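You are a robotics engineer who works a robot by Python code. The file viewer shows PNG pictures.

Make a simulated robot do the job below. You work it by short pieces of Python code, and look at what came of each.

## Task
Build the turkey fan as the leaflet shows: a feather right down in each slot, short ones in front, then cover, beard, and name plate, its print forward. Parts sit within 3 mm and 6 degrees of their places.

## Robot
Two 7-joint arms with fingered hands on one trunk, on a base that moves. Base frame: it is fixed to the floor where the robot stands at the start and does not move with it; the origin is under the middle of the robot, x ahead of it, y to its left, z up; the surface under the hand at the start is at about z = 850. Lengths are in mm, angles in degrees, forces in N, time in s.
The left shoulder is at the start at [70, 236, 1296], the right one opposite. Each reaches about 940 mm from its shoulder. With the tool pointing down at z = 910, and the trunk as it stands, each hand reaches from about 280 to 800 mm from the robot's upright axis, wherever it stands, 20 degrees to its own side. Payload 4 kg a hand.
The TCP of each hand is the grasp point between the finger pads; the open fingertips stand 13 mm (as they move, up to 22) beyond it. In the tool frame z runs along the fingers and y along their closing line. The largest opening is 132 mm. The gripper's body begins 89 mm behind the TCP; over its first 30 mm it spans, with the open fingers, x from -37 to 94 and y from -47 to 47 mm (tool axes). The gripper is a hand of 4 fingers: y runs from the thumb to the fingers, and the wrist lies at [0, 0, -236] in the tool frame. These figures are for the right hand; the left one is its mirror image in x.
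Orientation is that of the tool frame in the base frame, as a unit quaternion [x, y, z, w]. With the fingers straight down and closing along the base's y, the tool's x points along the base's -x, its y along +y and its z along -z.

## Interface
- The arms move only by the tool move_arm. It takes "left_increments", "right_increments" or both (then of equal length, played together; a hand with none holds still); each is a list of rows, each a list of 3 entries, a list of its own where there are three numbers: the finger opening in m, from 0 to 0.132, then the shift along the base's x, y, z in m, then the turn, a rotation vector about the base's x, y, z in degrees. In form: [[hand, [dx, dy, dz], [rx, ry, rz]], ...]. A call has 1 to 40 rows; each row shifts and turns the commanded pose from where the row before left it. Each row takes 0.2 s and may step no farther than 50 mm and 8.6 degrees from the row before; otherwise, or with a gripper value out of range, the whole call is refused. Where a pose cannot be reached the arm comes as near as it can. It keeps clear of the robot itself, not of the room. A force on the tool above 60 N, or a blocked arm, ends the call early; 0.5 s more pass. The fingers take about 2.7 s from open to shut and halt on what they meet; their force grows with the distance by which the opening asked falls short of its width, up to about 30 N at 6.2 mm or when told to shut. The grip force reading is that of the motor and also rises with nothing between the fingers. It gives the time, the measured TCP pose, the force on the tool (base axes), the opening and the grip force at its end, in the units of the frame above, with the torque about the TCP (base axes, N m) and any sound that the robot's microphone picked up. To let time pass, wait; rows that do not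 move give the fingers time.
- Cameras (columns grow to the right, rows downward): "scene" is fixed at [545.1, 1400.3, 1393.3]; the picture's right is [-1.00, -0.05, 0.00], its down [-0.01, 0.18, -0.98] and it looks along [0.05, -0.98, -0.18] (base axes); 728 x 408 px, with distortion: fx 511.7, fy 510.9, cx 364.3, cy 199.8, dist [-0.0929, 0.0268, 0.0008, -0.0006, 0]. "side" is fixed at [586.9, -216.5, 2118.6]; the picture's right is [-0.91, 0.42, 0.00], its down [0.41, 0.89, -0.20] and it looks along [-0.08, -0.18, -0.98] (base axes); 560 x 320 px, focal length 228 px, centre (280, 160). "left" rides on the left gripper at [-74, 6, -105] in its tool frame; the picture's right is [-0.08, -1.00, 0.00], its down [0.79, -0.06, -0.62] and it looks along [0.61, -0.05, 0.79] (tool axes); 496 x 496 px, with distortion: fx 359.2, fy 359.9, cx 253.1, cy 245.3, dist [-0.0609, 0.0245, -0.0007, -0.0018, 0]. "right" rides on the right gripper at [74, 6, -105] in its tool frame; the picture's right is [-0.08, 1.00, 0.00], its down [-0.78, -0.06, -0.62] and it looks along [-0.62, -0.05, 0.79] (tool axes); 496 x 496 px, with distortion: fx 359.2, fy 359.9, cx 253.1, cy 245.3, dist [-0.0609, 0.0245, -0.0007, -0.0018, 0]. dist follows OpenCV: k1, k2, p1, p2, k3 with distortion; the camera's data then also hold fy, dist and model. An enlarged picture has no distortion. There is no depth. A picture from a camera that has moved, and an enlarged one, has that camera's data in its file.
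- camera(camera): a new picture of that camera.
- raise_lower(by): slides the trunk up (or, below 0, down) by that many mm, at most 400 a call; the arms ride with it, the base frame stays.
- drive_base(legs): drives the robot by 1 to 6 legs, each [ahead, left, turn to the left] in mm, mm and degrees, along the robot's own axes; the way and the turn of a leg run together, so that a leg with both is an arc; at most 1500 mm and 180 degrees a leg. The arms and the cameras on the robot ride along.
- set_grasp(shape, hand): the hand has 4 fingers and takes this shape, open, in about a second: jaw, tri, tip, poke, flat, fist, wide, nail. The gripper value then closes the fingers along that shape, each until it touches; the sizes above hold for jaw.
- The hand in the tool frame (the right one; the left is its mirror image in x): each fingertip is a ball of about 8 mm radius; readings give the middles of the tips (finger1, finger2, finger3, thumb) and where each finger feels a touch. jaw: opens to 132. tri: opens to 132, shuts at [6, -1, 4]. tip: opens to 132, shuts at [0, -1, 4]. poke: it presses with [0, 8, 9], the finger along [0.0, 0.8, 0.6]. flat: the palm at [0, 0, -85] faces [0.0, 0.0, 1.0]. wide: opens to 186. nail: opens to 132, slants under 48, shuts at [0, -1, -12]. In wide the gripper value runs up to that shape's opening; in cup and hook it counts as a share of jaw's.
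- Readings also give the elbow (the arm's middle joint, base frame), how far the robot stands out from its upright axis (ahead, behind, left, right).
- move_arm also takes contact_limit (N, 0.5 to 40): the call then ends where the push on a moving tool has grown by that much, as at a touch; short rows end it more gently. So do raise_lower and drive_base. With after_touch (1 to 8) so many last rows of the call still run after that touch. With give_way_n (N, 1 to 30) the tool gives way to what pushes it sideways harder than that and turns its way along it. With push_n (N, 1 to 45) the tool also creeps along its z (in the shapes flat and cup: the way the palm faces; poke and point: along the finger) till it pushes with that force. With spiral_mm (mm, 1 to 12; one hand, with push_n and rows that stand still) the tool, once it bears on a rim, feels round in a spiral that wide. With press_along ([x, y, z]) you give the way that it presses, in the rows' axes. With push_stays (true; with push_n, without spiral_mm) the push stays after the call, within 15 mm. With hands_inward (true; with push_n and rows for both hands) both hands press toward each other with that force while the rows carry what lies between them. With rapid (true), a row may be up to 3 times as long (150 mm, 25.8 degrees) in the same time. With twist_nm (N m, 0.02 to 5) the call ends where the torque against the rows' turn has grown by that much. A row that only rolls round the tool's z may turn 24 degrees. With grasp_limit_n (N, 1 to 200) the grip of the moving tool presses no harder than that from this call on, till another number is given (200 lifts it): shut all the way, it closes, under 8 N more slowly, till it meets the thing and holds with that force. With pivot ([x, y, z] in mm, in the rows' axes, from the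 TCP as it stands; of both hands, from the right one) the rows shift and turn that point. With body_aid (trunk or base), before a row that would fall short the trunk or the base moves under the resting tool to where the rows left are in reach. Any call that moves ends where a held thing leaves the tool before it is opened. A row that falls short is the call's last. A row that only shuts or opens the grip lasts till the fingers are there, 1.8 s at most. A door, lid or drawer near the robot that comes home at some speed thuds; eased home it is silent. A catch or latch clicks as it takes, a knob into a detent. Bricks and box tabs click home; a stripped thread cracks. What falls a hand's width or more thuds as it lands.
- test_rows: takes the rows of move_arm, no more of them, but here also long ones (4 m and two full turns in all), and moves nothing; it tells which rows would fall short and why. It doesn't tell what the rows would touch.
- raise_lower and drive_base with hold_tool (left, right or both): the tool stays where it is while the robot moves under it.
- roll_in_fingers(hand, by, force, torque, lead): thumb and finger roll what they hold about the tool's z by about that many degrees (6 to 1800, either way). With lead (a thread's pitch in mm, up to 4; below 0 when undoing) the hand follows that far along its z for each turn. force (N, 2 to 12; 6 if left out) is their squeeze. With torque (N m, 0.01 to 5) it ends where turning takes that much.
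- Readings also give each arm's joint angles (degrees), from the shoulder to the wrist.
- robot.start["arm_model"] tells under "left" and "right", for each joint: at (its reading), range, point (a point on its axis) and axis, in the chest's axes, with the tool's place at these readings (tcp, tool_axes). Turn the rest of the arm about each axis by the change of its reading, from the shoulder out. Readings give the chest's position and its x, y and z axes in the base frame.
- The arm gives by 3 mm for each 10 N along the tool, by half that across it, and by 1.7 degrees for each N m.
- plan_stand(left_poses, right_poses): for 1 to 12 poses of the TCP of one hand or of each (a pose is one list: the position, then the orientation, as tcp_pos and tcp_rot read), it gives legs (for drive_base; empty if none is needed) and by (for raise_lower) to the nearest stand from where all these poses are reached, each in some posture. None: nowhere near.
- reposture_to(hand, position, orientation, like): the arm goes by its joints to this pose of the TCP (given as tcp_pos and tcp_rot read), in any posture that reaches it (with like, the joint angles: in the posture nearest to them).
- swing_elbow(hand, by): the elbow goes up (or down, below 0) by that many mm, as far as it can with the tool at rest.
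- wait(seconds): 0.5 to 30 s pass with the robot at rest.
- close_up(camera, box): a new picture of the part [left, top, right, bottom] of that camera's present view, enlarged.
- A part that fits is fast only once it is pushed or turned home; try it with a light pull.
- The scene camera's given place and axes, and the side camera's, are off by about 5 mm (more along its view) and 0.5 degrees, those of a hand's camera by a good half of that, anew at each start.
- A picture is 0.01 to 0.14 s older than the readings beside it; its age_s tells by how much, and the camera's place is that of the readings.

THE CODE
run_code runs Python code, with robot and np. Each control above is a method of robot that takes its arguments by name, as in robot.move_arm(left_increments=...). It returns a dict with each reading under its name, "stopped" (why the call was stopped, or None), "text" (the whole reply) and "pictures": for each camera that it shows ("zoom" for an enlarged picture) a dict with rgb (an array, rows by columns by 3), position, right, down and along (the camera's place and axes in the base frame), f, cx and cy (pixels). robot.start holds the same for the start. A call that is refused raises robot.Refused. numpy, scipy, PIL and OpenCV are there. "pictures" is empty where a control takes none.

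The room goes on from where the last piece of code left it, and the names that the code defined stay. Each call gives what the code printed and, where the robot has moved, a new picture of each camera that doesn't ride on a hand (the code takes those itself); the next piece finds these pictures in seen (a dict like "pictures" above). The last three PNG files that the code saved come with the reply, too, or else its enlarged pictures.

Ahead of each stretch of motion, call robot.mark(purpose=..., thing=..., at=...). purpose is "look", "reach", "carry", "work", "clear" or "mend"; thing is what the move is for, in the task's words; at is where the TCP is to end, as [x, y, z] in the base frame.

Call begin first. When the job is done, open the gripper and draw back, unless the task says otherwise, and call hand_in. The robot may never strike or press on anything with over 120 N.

Request:
begin()

```text
The code runs in /workdir/runs/start0.
clock: 0.0
left_tcp_pos: [485.3, -7.5, 1276.6]
left_tcp_rot: [0.0, 1.0, 0.001, -0.001]
left_wrist_force: [-0.4, 0.5, 0.3]
left_ft_torque: [-0.01, 0.01, -0.02]
left_grip_width: 131.7
left_gripper_force: 0.0
left_shape: jaw
left_fingertips: [[-23.3, 74.6, 5.5], [0.8, 74.2, 4.5], [22.1, 74.1, 5.5], [-0.4, -76.6, 3.9]]
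left_joint angles: [148.3, 2.1, -120.5, 87.2, -67.0, 59.3, -98.8]
left_elbow: [265.5, 222.2, 1587.5]
right_tcp_pos: [168.8, -528.6, 1215.5]
right_tcp_rot: [-0.001, 1.0, 0.001, -0.001]
right_wrist_force: [-1.2, 0.5, -0.1]
right_ft_torque: [-0.02, -0.01, -0.02]
right_grip_width: 131.8
right_gripper_force: 0.1
right_shape: jaw
right_fingertips: [[22.9, 74.7, 5.7], [-0.6, 74.1, 4.8], [-23.0, 74.2, 5.6], [-0.9, -75.2, 4.2]]
right_joint angles: [141.3, -3.3, 72.1, 130.3, 60.9, 48.1, 31.1]
right_elbow: [283.1, -242.9, 1574.4]
trunk travel left (down, up): [-775.0, 165.0]
robot x, y, heading: [-1.5, 1.6, 0.0]
stands out: [586.0, 288.0, 305.0, 615.0]
chest position: [2.8, -2.3, 1295.4]
chest axes: [[1.0, 0.0, -0.0026], [0.0, 1.0, 0.0012], [0.0026, -0.0012, 1.0]]
at 0 s; pictures: scene, side
```

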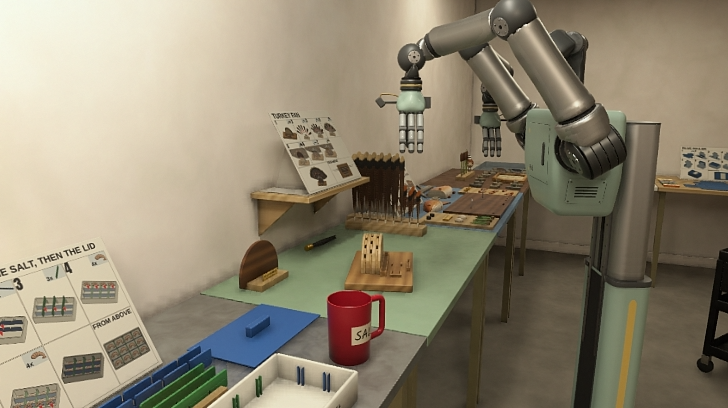

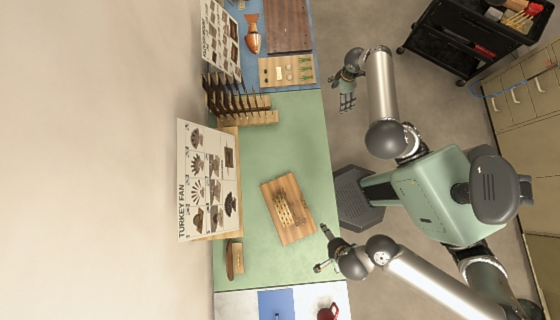

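```python
from PIL import Image
import cv2, json
print(robot.start.keys())
def save(p,name):
    Image.fromarray(p['rgb']).save(name)
r=robot.close_up(camera='side',box=[165,110,255,250]); save(r['pictures']['zoom'],'a.png'); print({k:v for k,v in r['pictures']['zoom'].items() if k!='rgb'}, r['pictures']['zoom']['rgb'].shape)
r=robot.close_up(camera='scene',box=[255,100,375,200]); save(r['pictures']['zoom'],'b.png')
r=robot.camera(camera='left'); save(r['pictures']['left'],'c.png'); print({k:v for k,v in r['pictures']['left'].items() if k!='rgb'})
```

```text
dict_keys(['stopped', 'text', 'clock', 'left_tcp_pos', 'left_tcp_rot', 'left_wrist_force', 'left_ft_torque', 'left_grip_width', 'left_gripper_force', 'left_shape', 'left_fingertips', 'left_joint angles', 'left_elbow', 'right_tcp_pos', 'right_tcp_rot', 'right_wrist_force', 'right_ft_torque', 'right_grip_width', 'right_gripper_force', 'right_shape', 'right_fingertips', 'right_joint angles', 'right_elbow', 'trunk travel left (down, up)', 'robot x, y, heading', 'stands out', 'chest position', 'chest axes', 'pictures', 'arm_model'])
{'position': array([ 586.9, -216.5, 2118.6]), 'right': array([-0.9061,  0.4231,  0.    ]), 'down': array([ 0.4149,  0.8886, -0.1953]), 'along': array([-0.0826, -0.177 , -0.9807]), 'f': 520.2, 'cx': 440.0, 'cy': 114.3, 'age_s': 0.071} (320, 560, 3)
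{'position': array([ 557.9,   -2.4, 1384. ]), 'right': array([ 0.0776, -0.997 , -0.0014]), 'down': array([-0.784 , -0.0619,  0.6177]), 'along': array([-0.6159, -0.0467, -0.7864]), 'f': 359.2, 'cx': 253.1, 'cy': 245.3, 'fy': 359.9, 'dist': array([-0.0609,  0.0245, -0.0007, -0.0018,  0.    ]), 'model': 'radial', 'age_s': 0.033}
at 0 s; pictures: a.png, b.png, c.png
```

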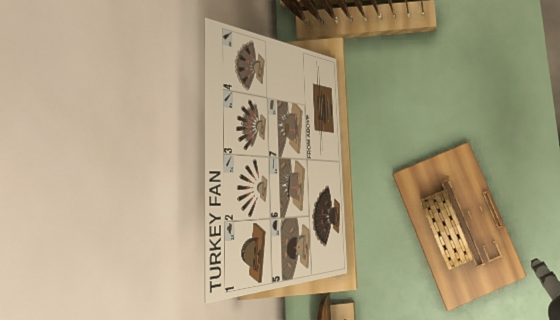

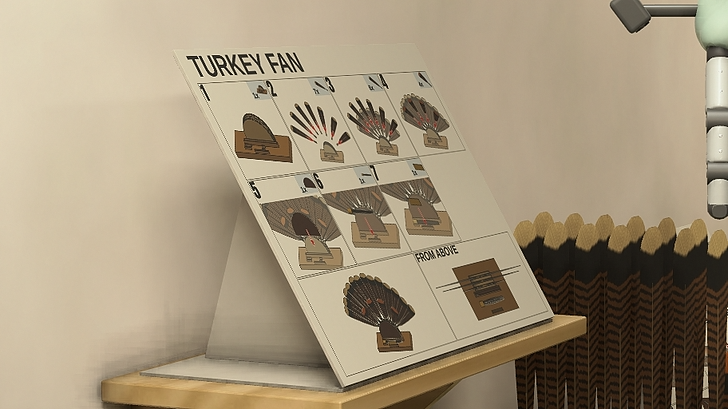

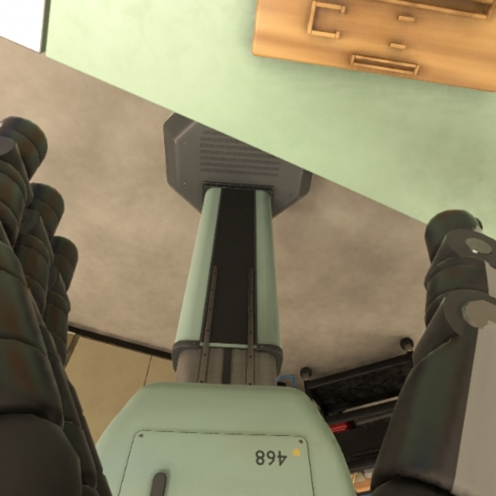

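```python
def zoom(cam,box,name,rot=0,scale=1):
    r=robot.close_up(camera=cam,box=box); p=r['pictures']['zoom']
    im=Image.fromarray(p['rgb'])
    if rot: im=im.rotate(rot,expand=True)
    if scale!=1: im=im.resize((int(im.width*scale),int(im.height*scale)),Image.LANCZOS)
    im.save(name); return p
zoom('side',[180,170,240,240],'a.png',-90,2)
zoom('side',[180,115,240,185],'b.png',-90,2)
zoom('scene',[280,108,340,148],'c.png',0,1.5)
```

```text
at 0 s; pictures: a.png, b.png, c.png
```

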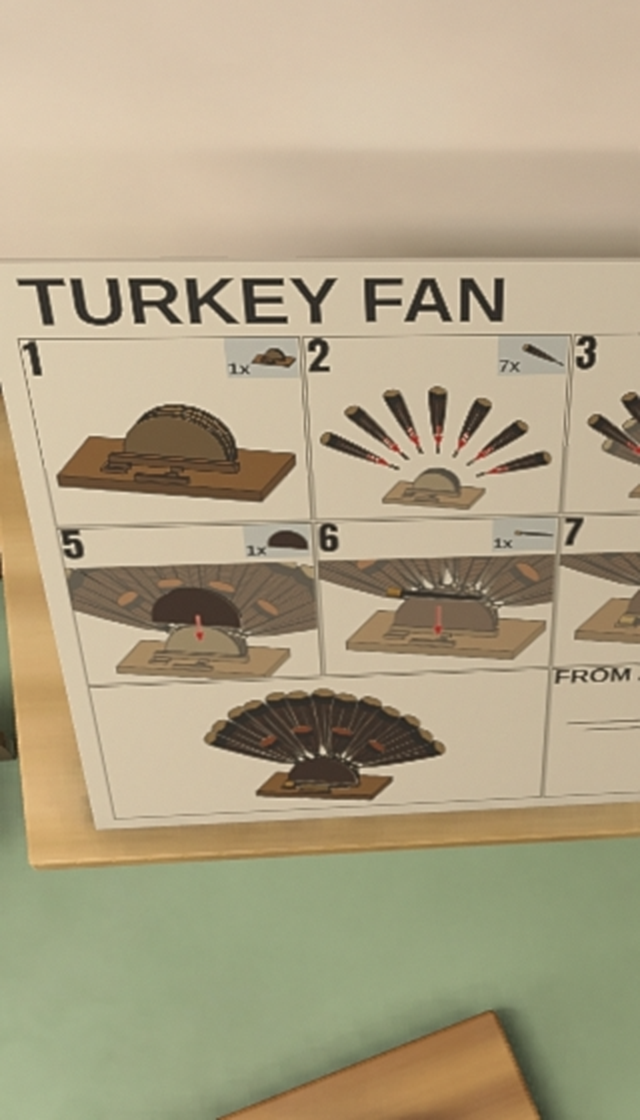

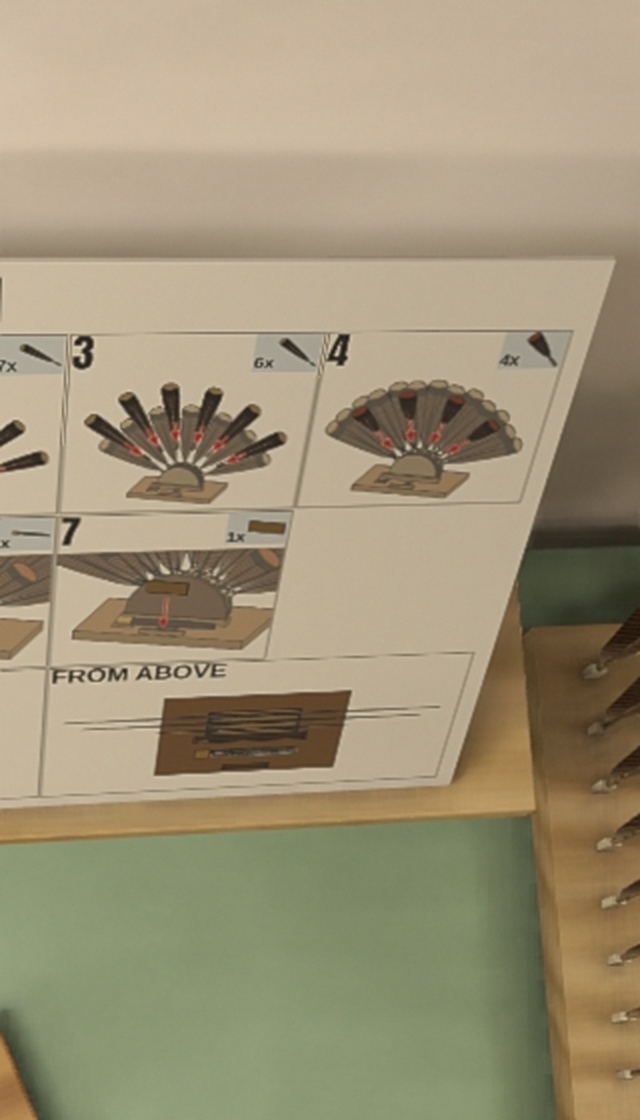

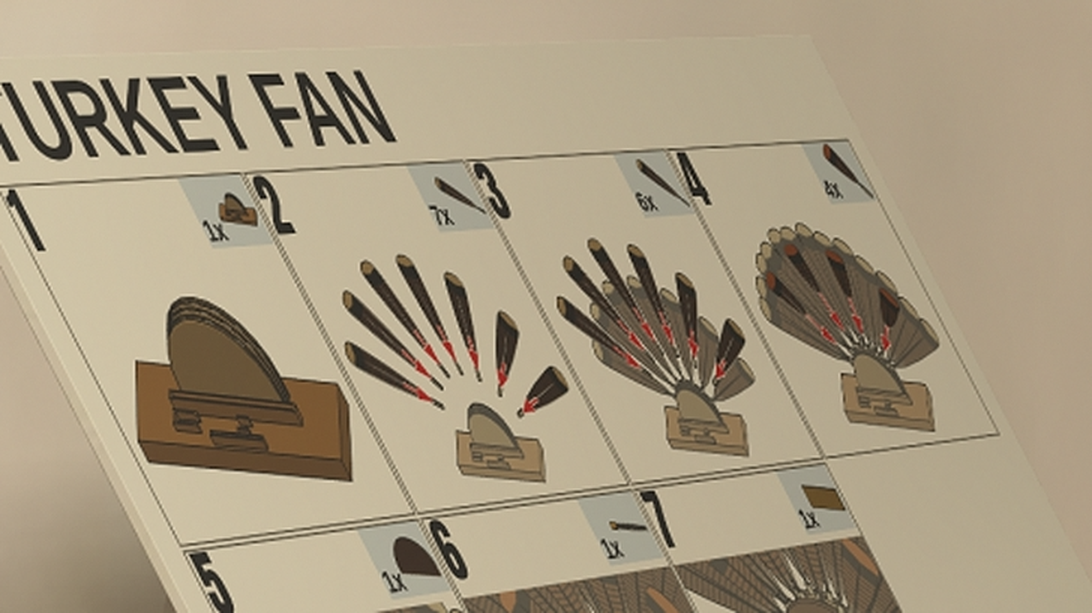

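```python
zoom('scene',[330,215,430,300],'a.png',0,1.5)
zoom('scene',[335,140,445,245],'b.png',0,1.5)
zoom('scene',[225,220,345,300],'c.png',0,1.5)
```

```text
at 0 s; pictures: a.png, b.png, c.png
```

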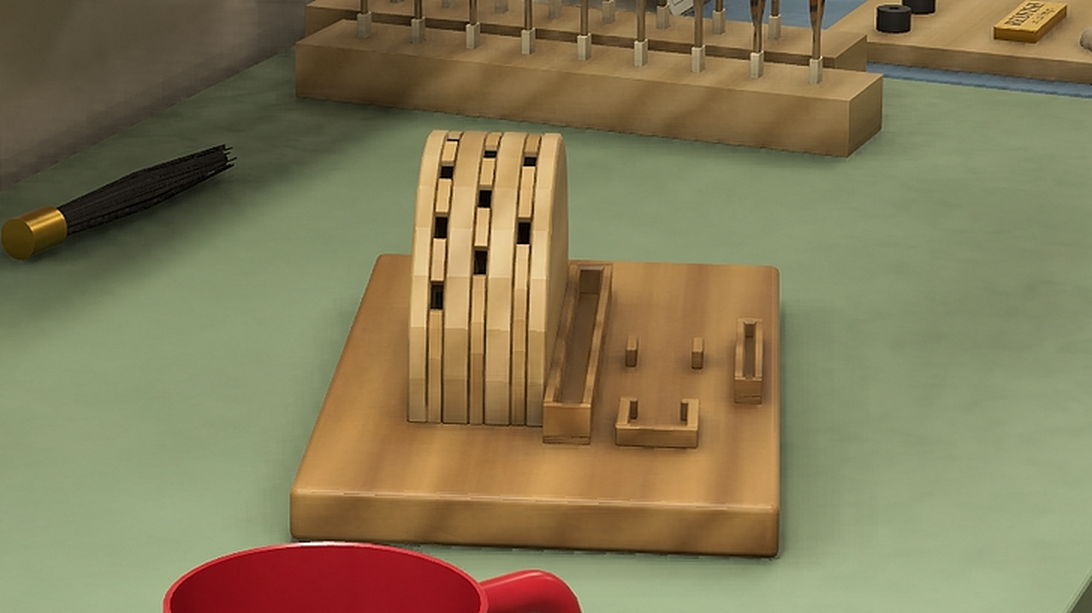

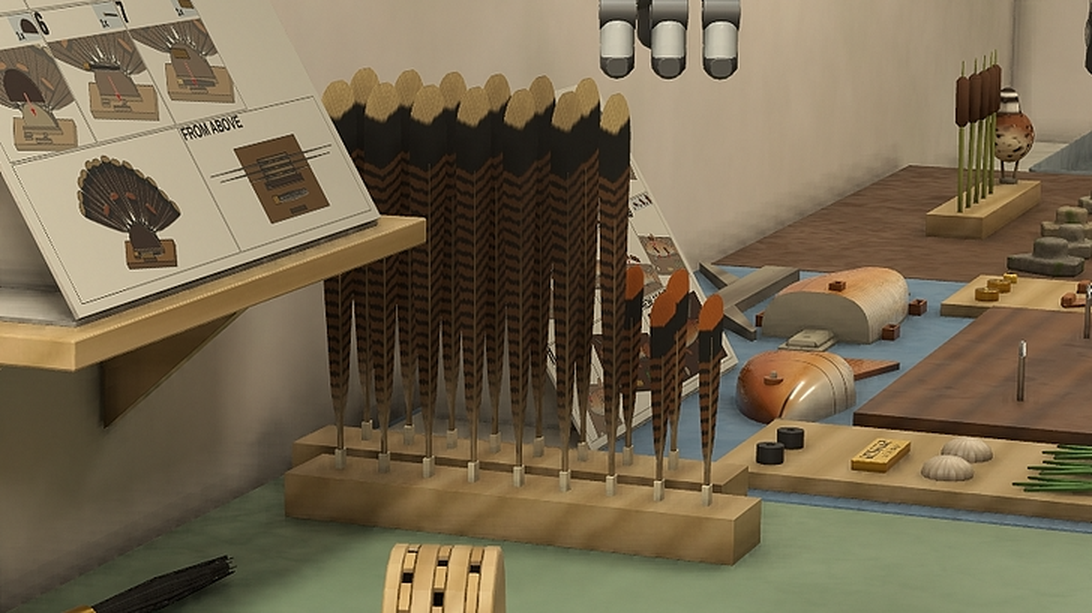

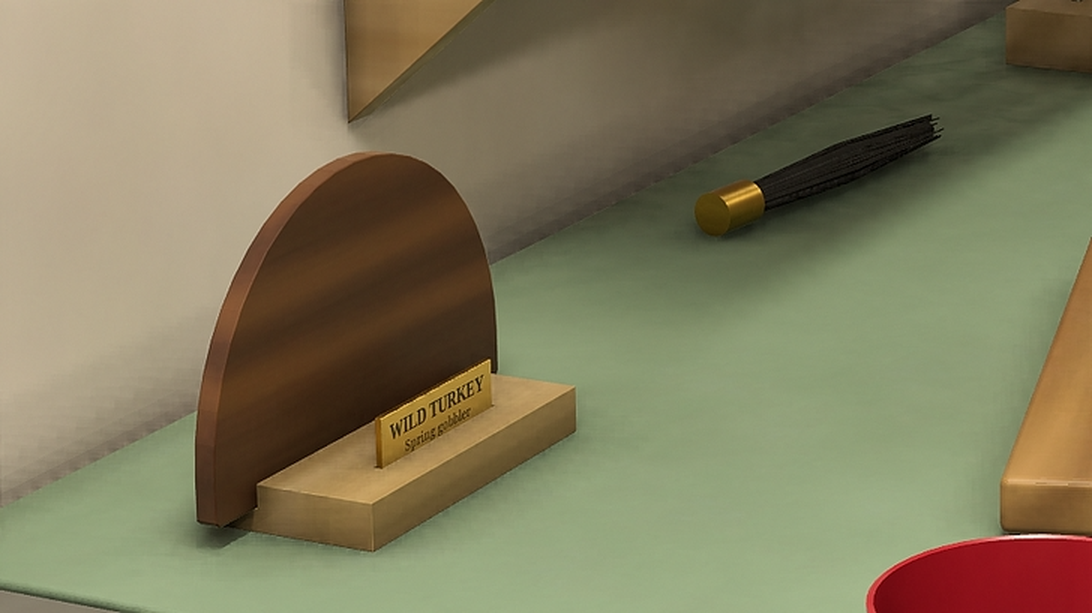

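```python
zoom('side',[245,165,335,250],'a.png',0,2)
zoom('side',[195,65,295,135],'b.png',0,2)
zoom('side',[195,120,295,295],'c.png',0,2)
```

```text
at 0 s; pictures: a.png, b.png, c.png
```

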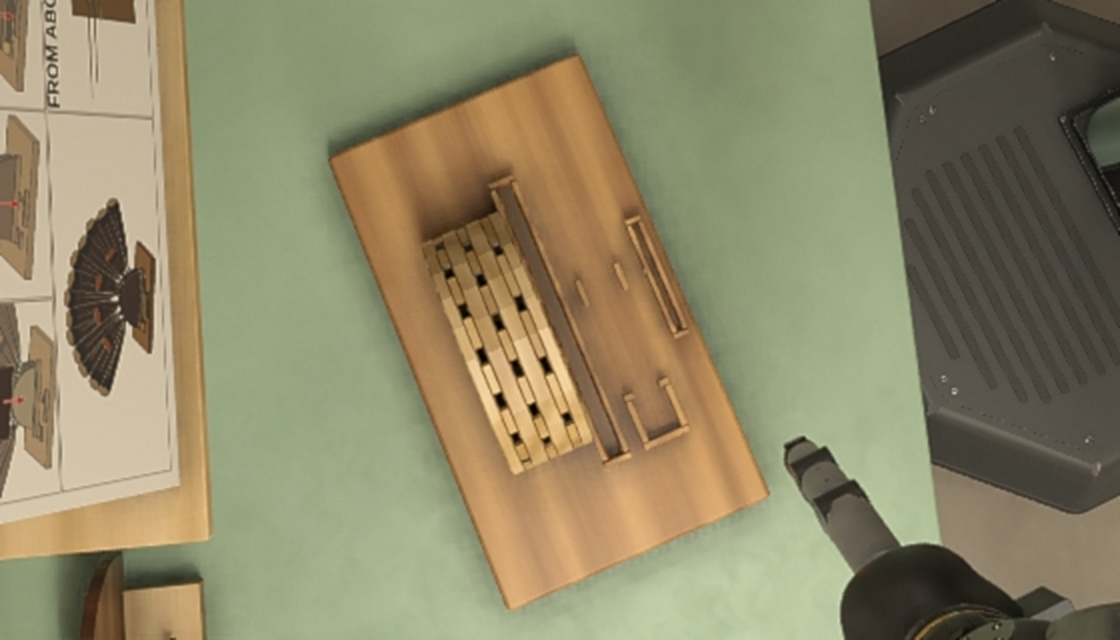

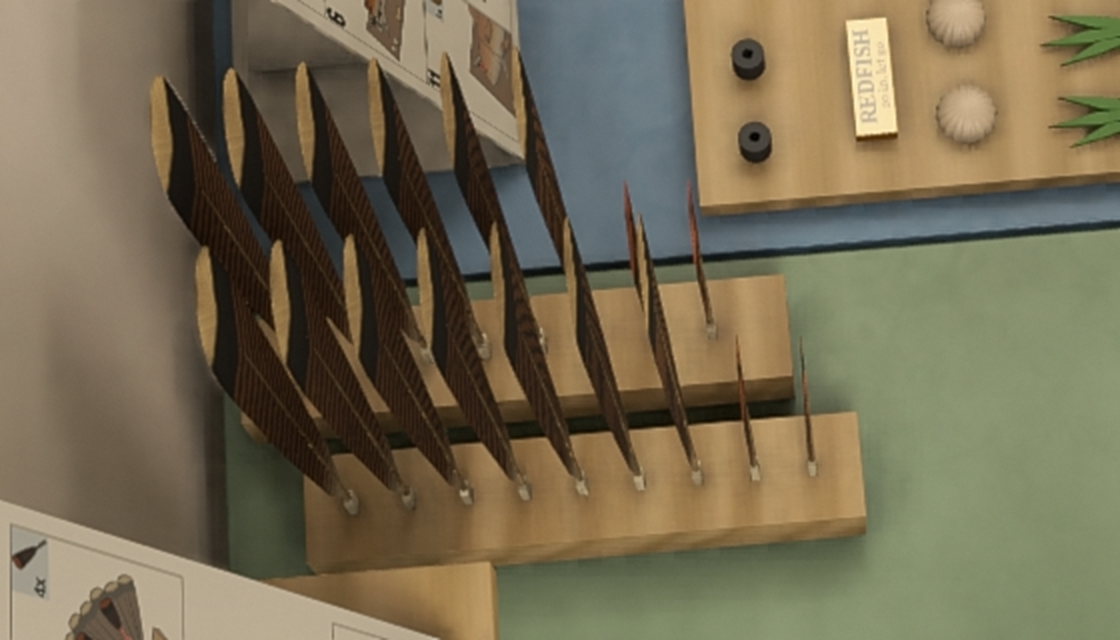

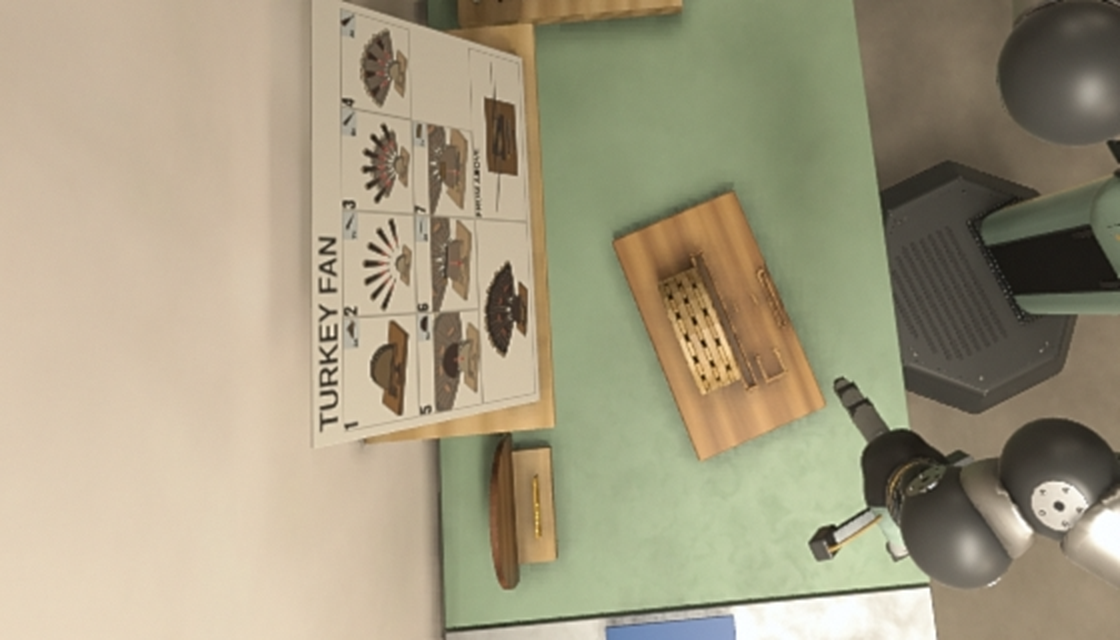

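```python
from scipy.spatial.transform import Rotation as Rot
from scipy.optimize import least_squares
np.set_printoptions(precision=2,suppress=True,linewidth=160)
def ray(p,u,v):
    fx=p['f']; fy=p.get('fy',fx)
    if p.get('dist') is not None:
        K=np.array([[fx,0,p['cx']],[0,fy,p['cy']],[0,0,1.]])
        x,y=cv2.undistortPoints(np.array([[[u,v]]],float),K,np.array(p['dist'],float))[0,0]
    else: x=(u-p['cx'])/fx; y=(v-p['cy'])/fy
    d=np.array(p['along'])+x*np.array(p['right'])+y*np.array(p['down'])
    return np.array(p['position'],float),d/np.linalg.norm(d)
def proj(p,X):
    X=np.atleast_2d(np.array(X,float))-p['position']
    c=np.stack([X@p['right'],X@p['down'],X@p['along']],1)
    x=c[:,0]/c[:,2]; y=c[:,1]/c[:,2]
    if p.get('dist') is not None:
        k1,k2,p1,p2,k3=p['dist']; r2=x*x+y*y; g=1+k1*r2+k2*r2*r2+k3*r2**3
        x,y=x*g+2*p1*x*y+p2*(r2+2*x*x), y*g+p1*(r2+2*y*y)+2*p2*x*y
    return np.stack([p['cx']+p['f']*x,p['cy']+p.get('fy',p['f'])*y],1)
def onz(p,u,v,z):
    o,d=ray(p,u,v); return o+d*(z-o[2])/d[2]
def tri(*obs):
    A=np.zeros((3,3)); b=np.zeros(3); R=[]
    for p,u,v in obs:
        o,d=ray(p,u,v); M=np.eye(3)-np.outer(d,d); A+=M; b+=M@o; R.append((o,M))
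    X=np.linalg.solve(A,b); return X,[round(float(np.linalg.norm(M@(X-o))),1) for o,M in R]
def shot(cam,box,name=None,scale=2):
    p=robot.close_up(camera=cam,box=box)['pictures']['zoom']
    p=dict(p)
    if scale!=1:
        im=Image.fromarray(p['rgb']); im=im.resize((int(im.width*scale),int(im.height*scale)),Image.BICUBIC)
        p['rgb']=np.array(im); p['f']*=scale; p['cx']=(p['cx']+.5)*scale-.5; p['cy']=(p['cy']+.5)*scale-.5
        if 'fy' in p: p['fy']*=scale
    if name: Image.fromarray(p['rgb']).save(name)
    return p
S1=shot('side',[245,165,335,250],'a.png',2)
C1=shot('scene',[335,225,425,297],'b.png',2)
print({k:v for k,v in S1.items() if k!='rgb'});print({k:v for k,v in C1.items() if k!='rgb'})
print(json.dumps(robot.start['arm_model'],default=lambda o:o.tolist()))
print(robot.start['text'])
```

```text
{'position': array([ 586.9, -216.5, 2118.6]), 'right': array([-0.91,  0.42,  0.  ]), 'down': array([ 0.41,  0.89, -0.2 ]), 'along': array([-0.08, -0.18, -0.98]), 'f': 1713.8, 'cx': 485.3, 'cy': -37.1, 'age_s': 0.071}
{'position': array([ 545.1, 1400.3, 1393.3]), 'right': array([-1.  , -0.05,  0.  ]), 'down': array([-0.01,  0.18, -0.98]), 'along': array([ 0.05, -0.98, -0.18]), 'f': 5772.2, 'cx': 549.7, 'cy': -284.9, 'age_s': 0.04}
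{"left": {"at": [148.29, 2.07, -120.52, 87.19, -67.0, 59.32, -98.82], "range": [[-66.0, 170.0], [-23.0, 147.0], [-147.0, 147.0], [2.0, 144.0], [-84.0, 84.0], [-115.0, 115.0], [-172.0, 172.0]], "point": [[66.6, 163.8, 0.3], [66.6, 237.1, 0.2], [121.2, 241.0, 88.9], [262.4, 223.0, 288.4], [411.0, -15.0, 260.5], [477.9, -4.7, 220.8], [478.1, -4.8, 165.8]], "axis": [[0.0, -1.0, 0.0012], [-0.8521, 0.0006, 0.5235], [-0.5231, -0.0372, -0.8514], [0.7244, 0.5069, -0.4672], [-0.5005, -0.0794, -0.8621], [-0.1534, 0.9882, -0.002], [-0.0043, 0.0013, 1.0]], "slides": [false, false, false, false, false, false, false], "tcp": [478.9, -5.0, -15.6], "tool_axes": [[-1.0, -0.0001, -0.0043], [0.0, 1.0, -0.0013], [0.0043, -0.0013, -1.0]]}, "right": {"at": [141.27, -3.3, 72.15, 130.33, 60.91, 48.14, 31.14], "range": [[-66.0, 170.0], [-23.0, 147.0], [-147.0, 147.0], [2.0, 144.0], [-84.0, 84.0], [-115.0, 115.0], [-172.0, 172.0]], "point": [[66.6, -160.7, 0.6], [66.6, -233.9, 0.7], [131.5, -227.8, 82.0], [276.5, -243.4, 279.2], [130.4, -474.8, 211.4], [160.9, -525.0, 159.2], [161.1, -525.0, 104.2]], "axis": [[0.0, -1.0, 0.0012], [0.7817, -0.0008, -0.6237], [0.6226, 0.0586, 0.7803], [0.7551, -0.3067, -0.5795], [0.3417, -0.5702, 0.7471], [0.8561, 0.5169, 0.0029], [0.0043, -0.0015, -1.0]], "slides": [false, false, false, false, false, false, false], "tcp": [161.9, -525.3, -77.2], "tool_axes": [[-1.0, 0.0003, -0.0043], [0.0003, 1.0, -0.0015], [0.0043, -0.0015, -1.0]]}}
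clock: 0.0
left_tcp_pos: [485.3, -7.5, 1276.6]
left_tcp_rot: [0.0, 1.0, 0.001, -0.001]
left_wrist_force: [-0.4, 0.5, 0.3]
left_ft_torque: [-0.01, 0.01, -0.02]
left_grip_width: 131.7
left_gripper_force: 0.0
left_shape: jaw
left_fingertips: [[-23.3, 74.6, 5.5], [0.8, 74.2, 4.5], [22.1, 74.1, 5.5], [-0.4, -76.6, 3.9]]
left_joint angles: [148.3, 2.1, -120.5, 87.2, -67.0, 59.3, -98.8]
left_elbow: [265.5, 222.2, 1587.5]
right_tcp_pos: [168.8, -528.6, 1215.5]
right_tcp_rot: [-0.001, 1.0, 0.001, -0.001]
right_wrist_force: [-1.2, 0.5, -0.1]
right_ft_torque: [-0.02, -0.01, -0.02]
right_grip_width: 131.8
right_gripper_force: 0.1
right_shape: jaw
right_fingertips: [[22.9, 74.7, 5.7], [-0.6, 74.1, 4.8], [-23.0, 74.2, 5.6], [-0.9, -75.2, 4.2]]
right_joint angles: [141.3, -3.3, 72.1, 130.3, 60.9, 48.1, 31.1]
right_elbow: [283.1, -242.9, 1574.4]
trunk travel left (down, up): [-775.0, 165.0]
robot x, y, heading: [-1.5, 1.6, 0.0]
stands out: [586.0, 288.0, 305.0, 615.0]
chest position: [2.8, -2.3, 1295.4]
chest axes: [[1.0, 0.0, -0.0026], [0.0, 1.0, 0.0012], [0.0026, -0.0012, 1.0]]
at 0 s; pictures: a.png, b.png
```

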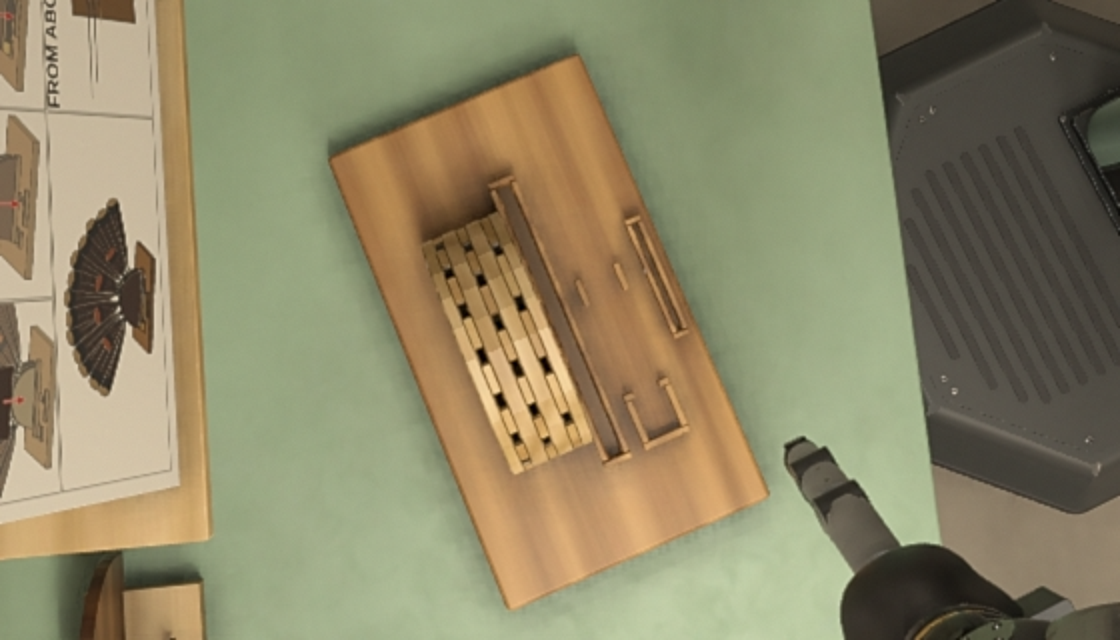

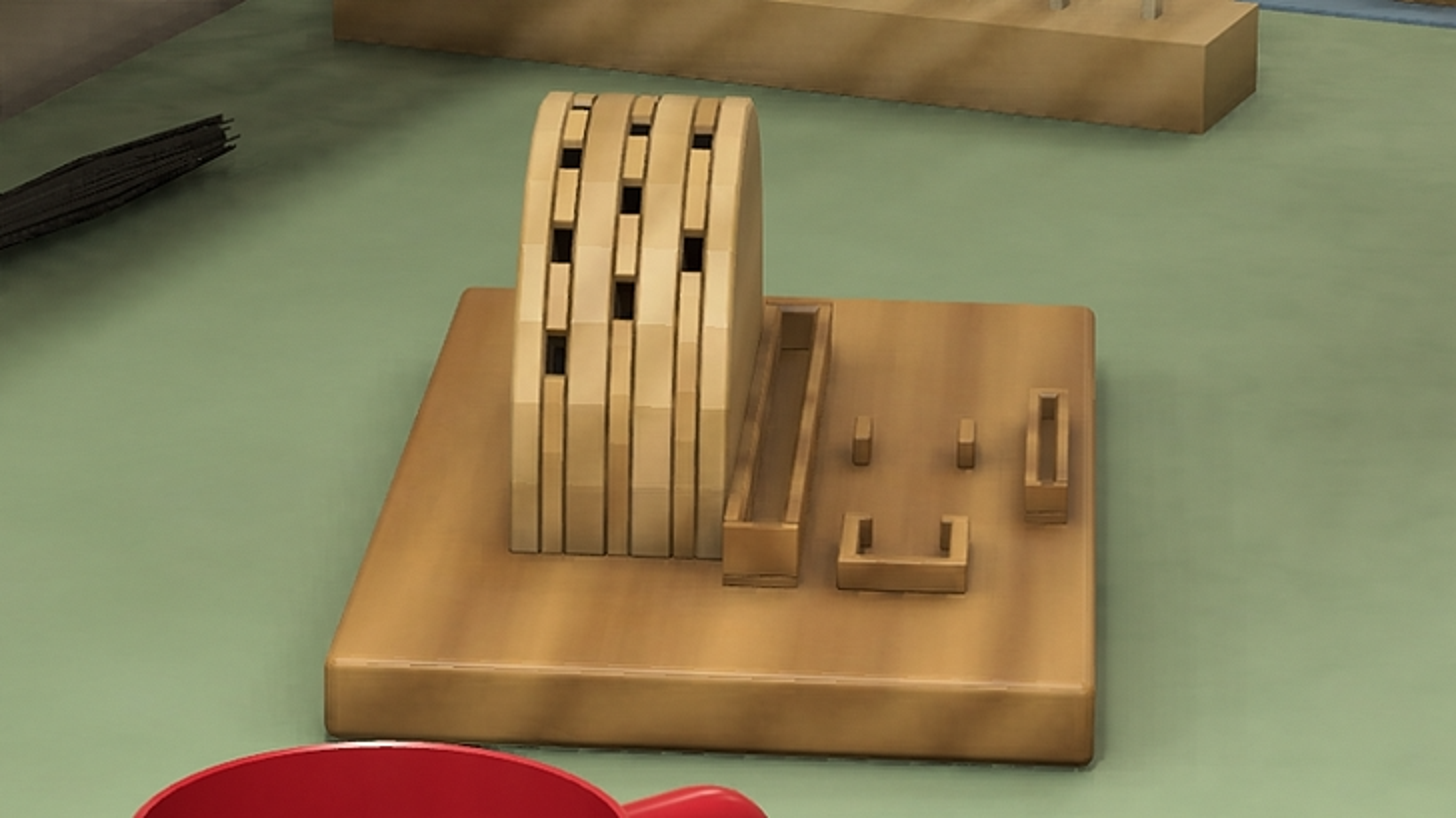

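```python
pairs={'back-right(-y)':((330,158),(464,289)),'front-right':((578,56),(1094,308)),'front-left':((769,494),(1093,686)),'back-left':((509,609),(327,657))}
for k,(a,b) in pairs.items(): print(k,tri((S1,*a),(C1,*b)))
print('slots')
for k,(a,b) in {'r1 7':((524,462),(556,355)),'r1 6':((516,439),(562,245)),'r1 5':((500,401),(571,157)),'r2 6':((547,441),(624,300)),'r2 5':((533,409),(631,200)),'r2 4':((517,368),(639,129)),'r3 4':((568,417),(692,254)),'r3 3':((546,364),(703,141))}.items(): print(k,tri((S1,*a),(C1,*b)))
S2=shot('side',[195,65,295,135],'a.png',2)
C2=shot('scene',[335,145,445,245],'b.png',2)
C3=shot('scene',[340,200,435,245],'c.png',2)
```

```text
back-right(-y) (array([ 649.18, -357.13,  881.5 ]), [4.6, 4.6])
front-right (array([ 453.22, -348.68,  880.84]), [2.5, 2.5])
front-left (array([467.11, -15.96, 877.92]), [4.1, 4.1])
back-left (array([664.  , -23.5 , 879.09]), [5.0, 5.0])
slots
r1 7 (array([ 610.39, -112.15,  934.63]), [3.2, 3.2])
r1 6 (array([ 609.02, -129.71,  960.69]), [3.7, 3.7])
r1 5 (array([ 607.85, -156.86,  978.42]), [3.6, 3.6])
r2 6 (array([ 591.41, -119.02,  948.45]), [3.9, 3.9])
r2 5 (array([ 590.68, -142.82,  970.16]), [3.6, 3.6])
r2 4 (array([ 589.22, -171.19,  983.01]), [3.7, 3.7])
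r3 4 (array([ 572.76, -127.84,  959.26]), [4.3, 4.3])
r3 3 (array([ 571.14, -165.5 ,  981.3 ]), [3.7, 3.7])
at 0 s; pictures: a.png, b.png, c.png
```

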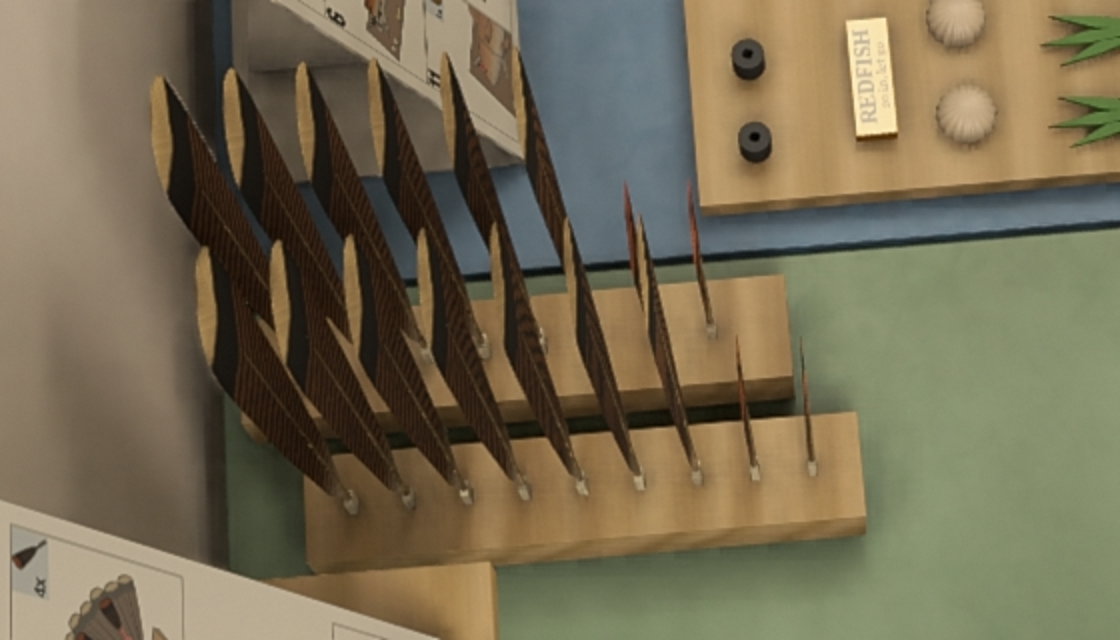

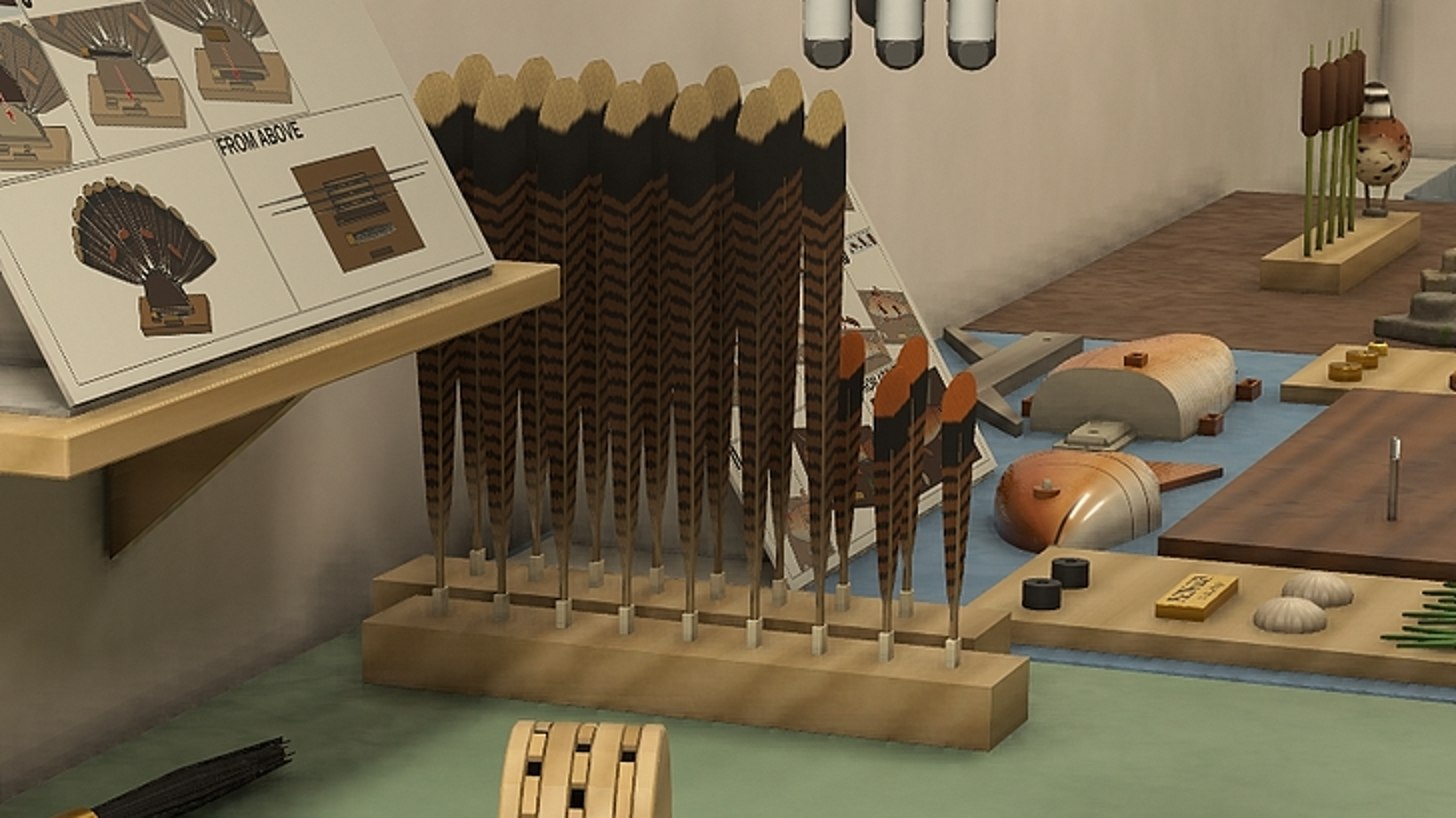

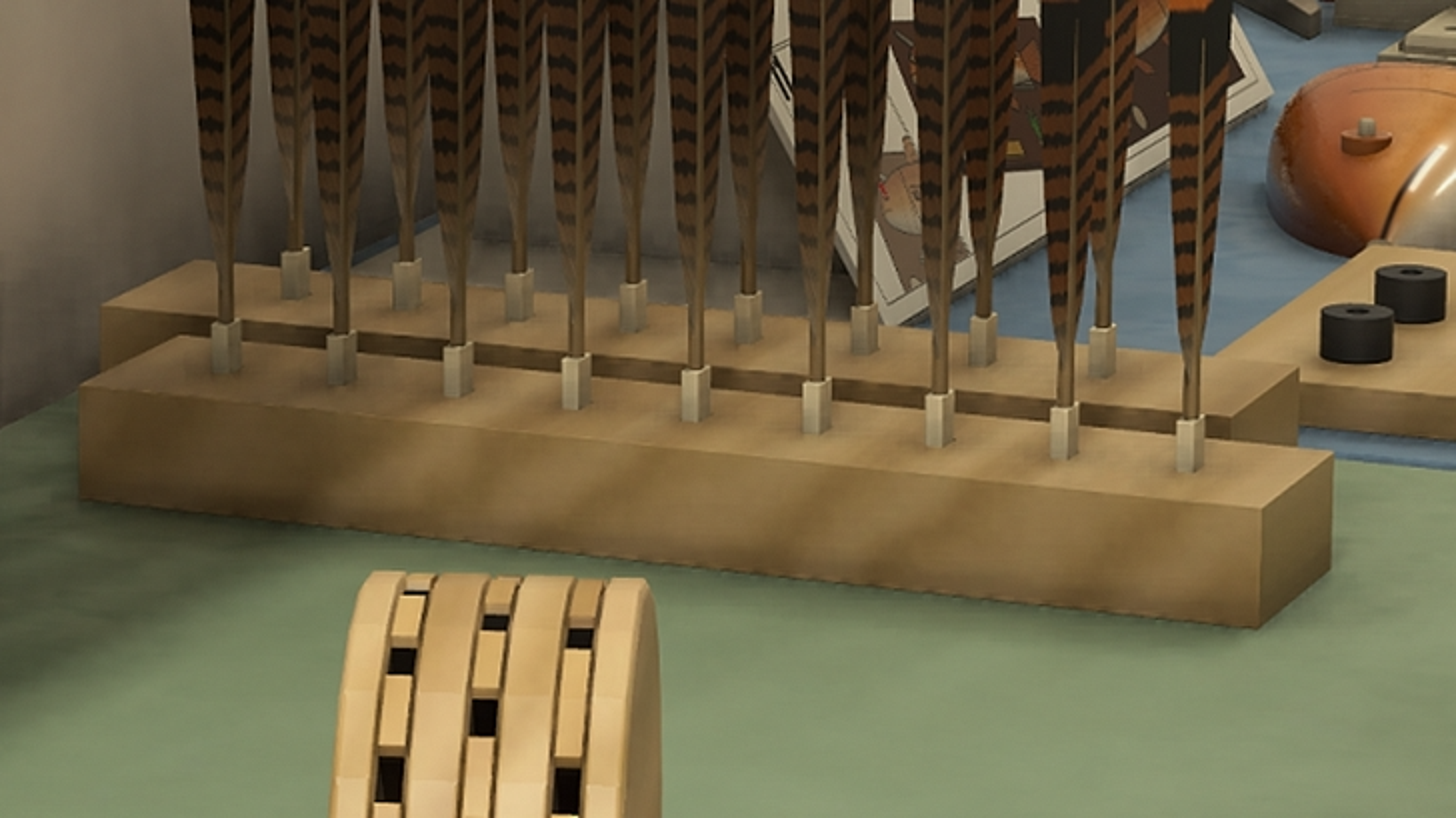

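```python
sA=[(351,510),(409,505),(467,500),(525,496),(583,491),(641,486),(698,481),(755,477),(813,472)]
cA=[(226,374),(342,384),(458,395),(576,407),(695,419),(816,432),(939,445),(1064,457),(1189,470)]
for a,b in zip(sA,cA): print('A',tri((S2,*a),(C3,*b)))
for a,b in [((427,359),(519,320)),((485,355),(633,331)),((542,350),(748,342)),((712,334),(1102,376))]: print('B',tri((S2,*a),(C3,*b)))
print('rack corners')
for a,b in [((866,517),(1262,508)),((856,411),(1333,451)),((866,534),(1260,628)),((785,275),(1298,367)),((793,378),(1232,413))]: print(tri((S2,*a),(C3,*b)))
print('tips')
for a,b in [((206,296),(437,71)),((643,258),(826,89)),((739,365),(893,366)),((803,365),(963,371)),((520,95),(786,68))]: print(tri((S2,*a),(C2,*b)))
S3=shot('side',[205,215,275,295],'a.png',2)
C4=shot('scene',[225,220,345,300],'b.png',2)
C5=shot('scene',[240,100,380,240],'c.png',2)
```

```text
A (array([ 686.94, -782.07,  895.67]), [1.4, 1.4])
A (array([ 653.06, -769.75,  895.94]), [1.4, 1.4])
A (array([ 619.37, -757.55,  895.93]), [1.6, 1.6])
A (array([ 585.71, -744.78,  895.8 ]), [1.7, 1.7])
A (array([ 551.98, -732.64,  895.58]), [1.9, 1.9])
A (array([ 518.14, -720.58,  895.1 ]), [2.1, 2.1])
A (array([ 484.48, -708.8 ,  894.59]), [1.9, 1.9])
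A (array([ 450.9 , -696.2 ,  894.57]), [1.6, 1.6])
A (array([ 417.08, -684.02,  894.29]), [2.0, 2.0])
B (array([ 605.3 , -854.53,  896.46]), [1.2, 1.2])
B (array([ 571.34, -841.61,  896.38]), [1.3, 1.3])
B (array([ 537.56, -829.65,  896.12]), [1.4, 1.4])
B (array([ 436.09, -794.68,  895.1 ]), [1.6, 1.6])
rack corners
(array([ 399.73, -643.34,  893.86]), [2.1, 2.1])
(array([ 375.9 , -709.54,  894.07]), [2.2, 2.2])
(array([ 399.44, -644.63,  860.44]), [2.2, 2.2])
(array([ 378.23, -812.06,  894.57]), [2.3, 2.3])
(array([ 402.12, -745.58,  896.03]), [1.5, 1.5])
tips
(array([ 686.43, -776.79, 1189.22]), [2.4, 2.4])
(array([ 486.12, -706.62, 1187.8 ]), [1.1, 1.1])
(array([ 449.44, -699.63, 1047.41]), [2.0, 2.0])
(array([ 416.11, -684.72, 1047.43]), [0.6, 0.6])
(array([ 505.31, -811.39, 1188.56]), [0.3, 0.3])
at 0 s; pictures: a.png, b.png, c.png
```

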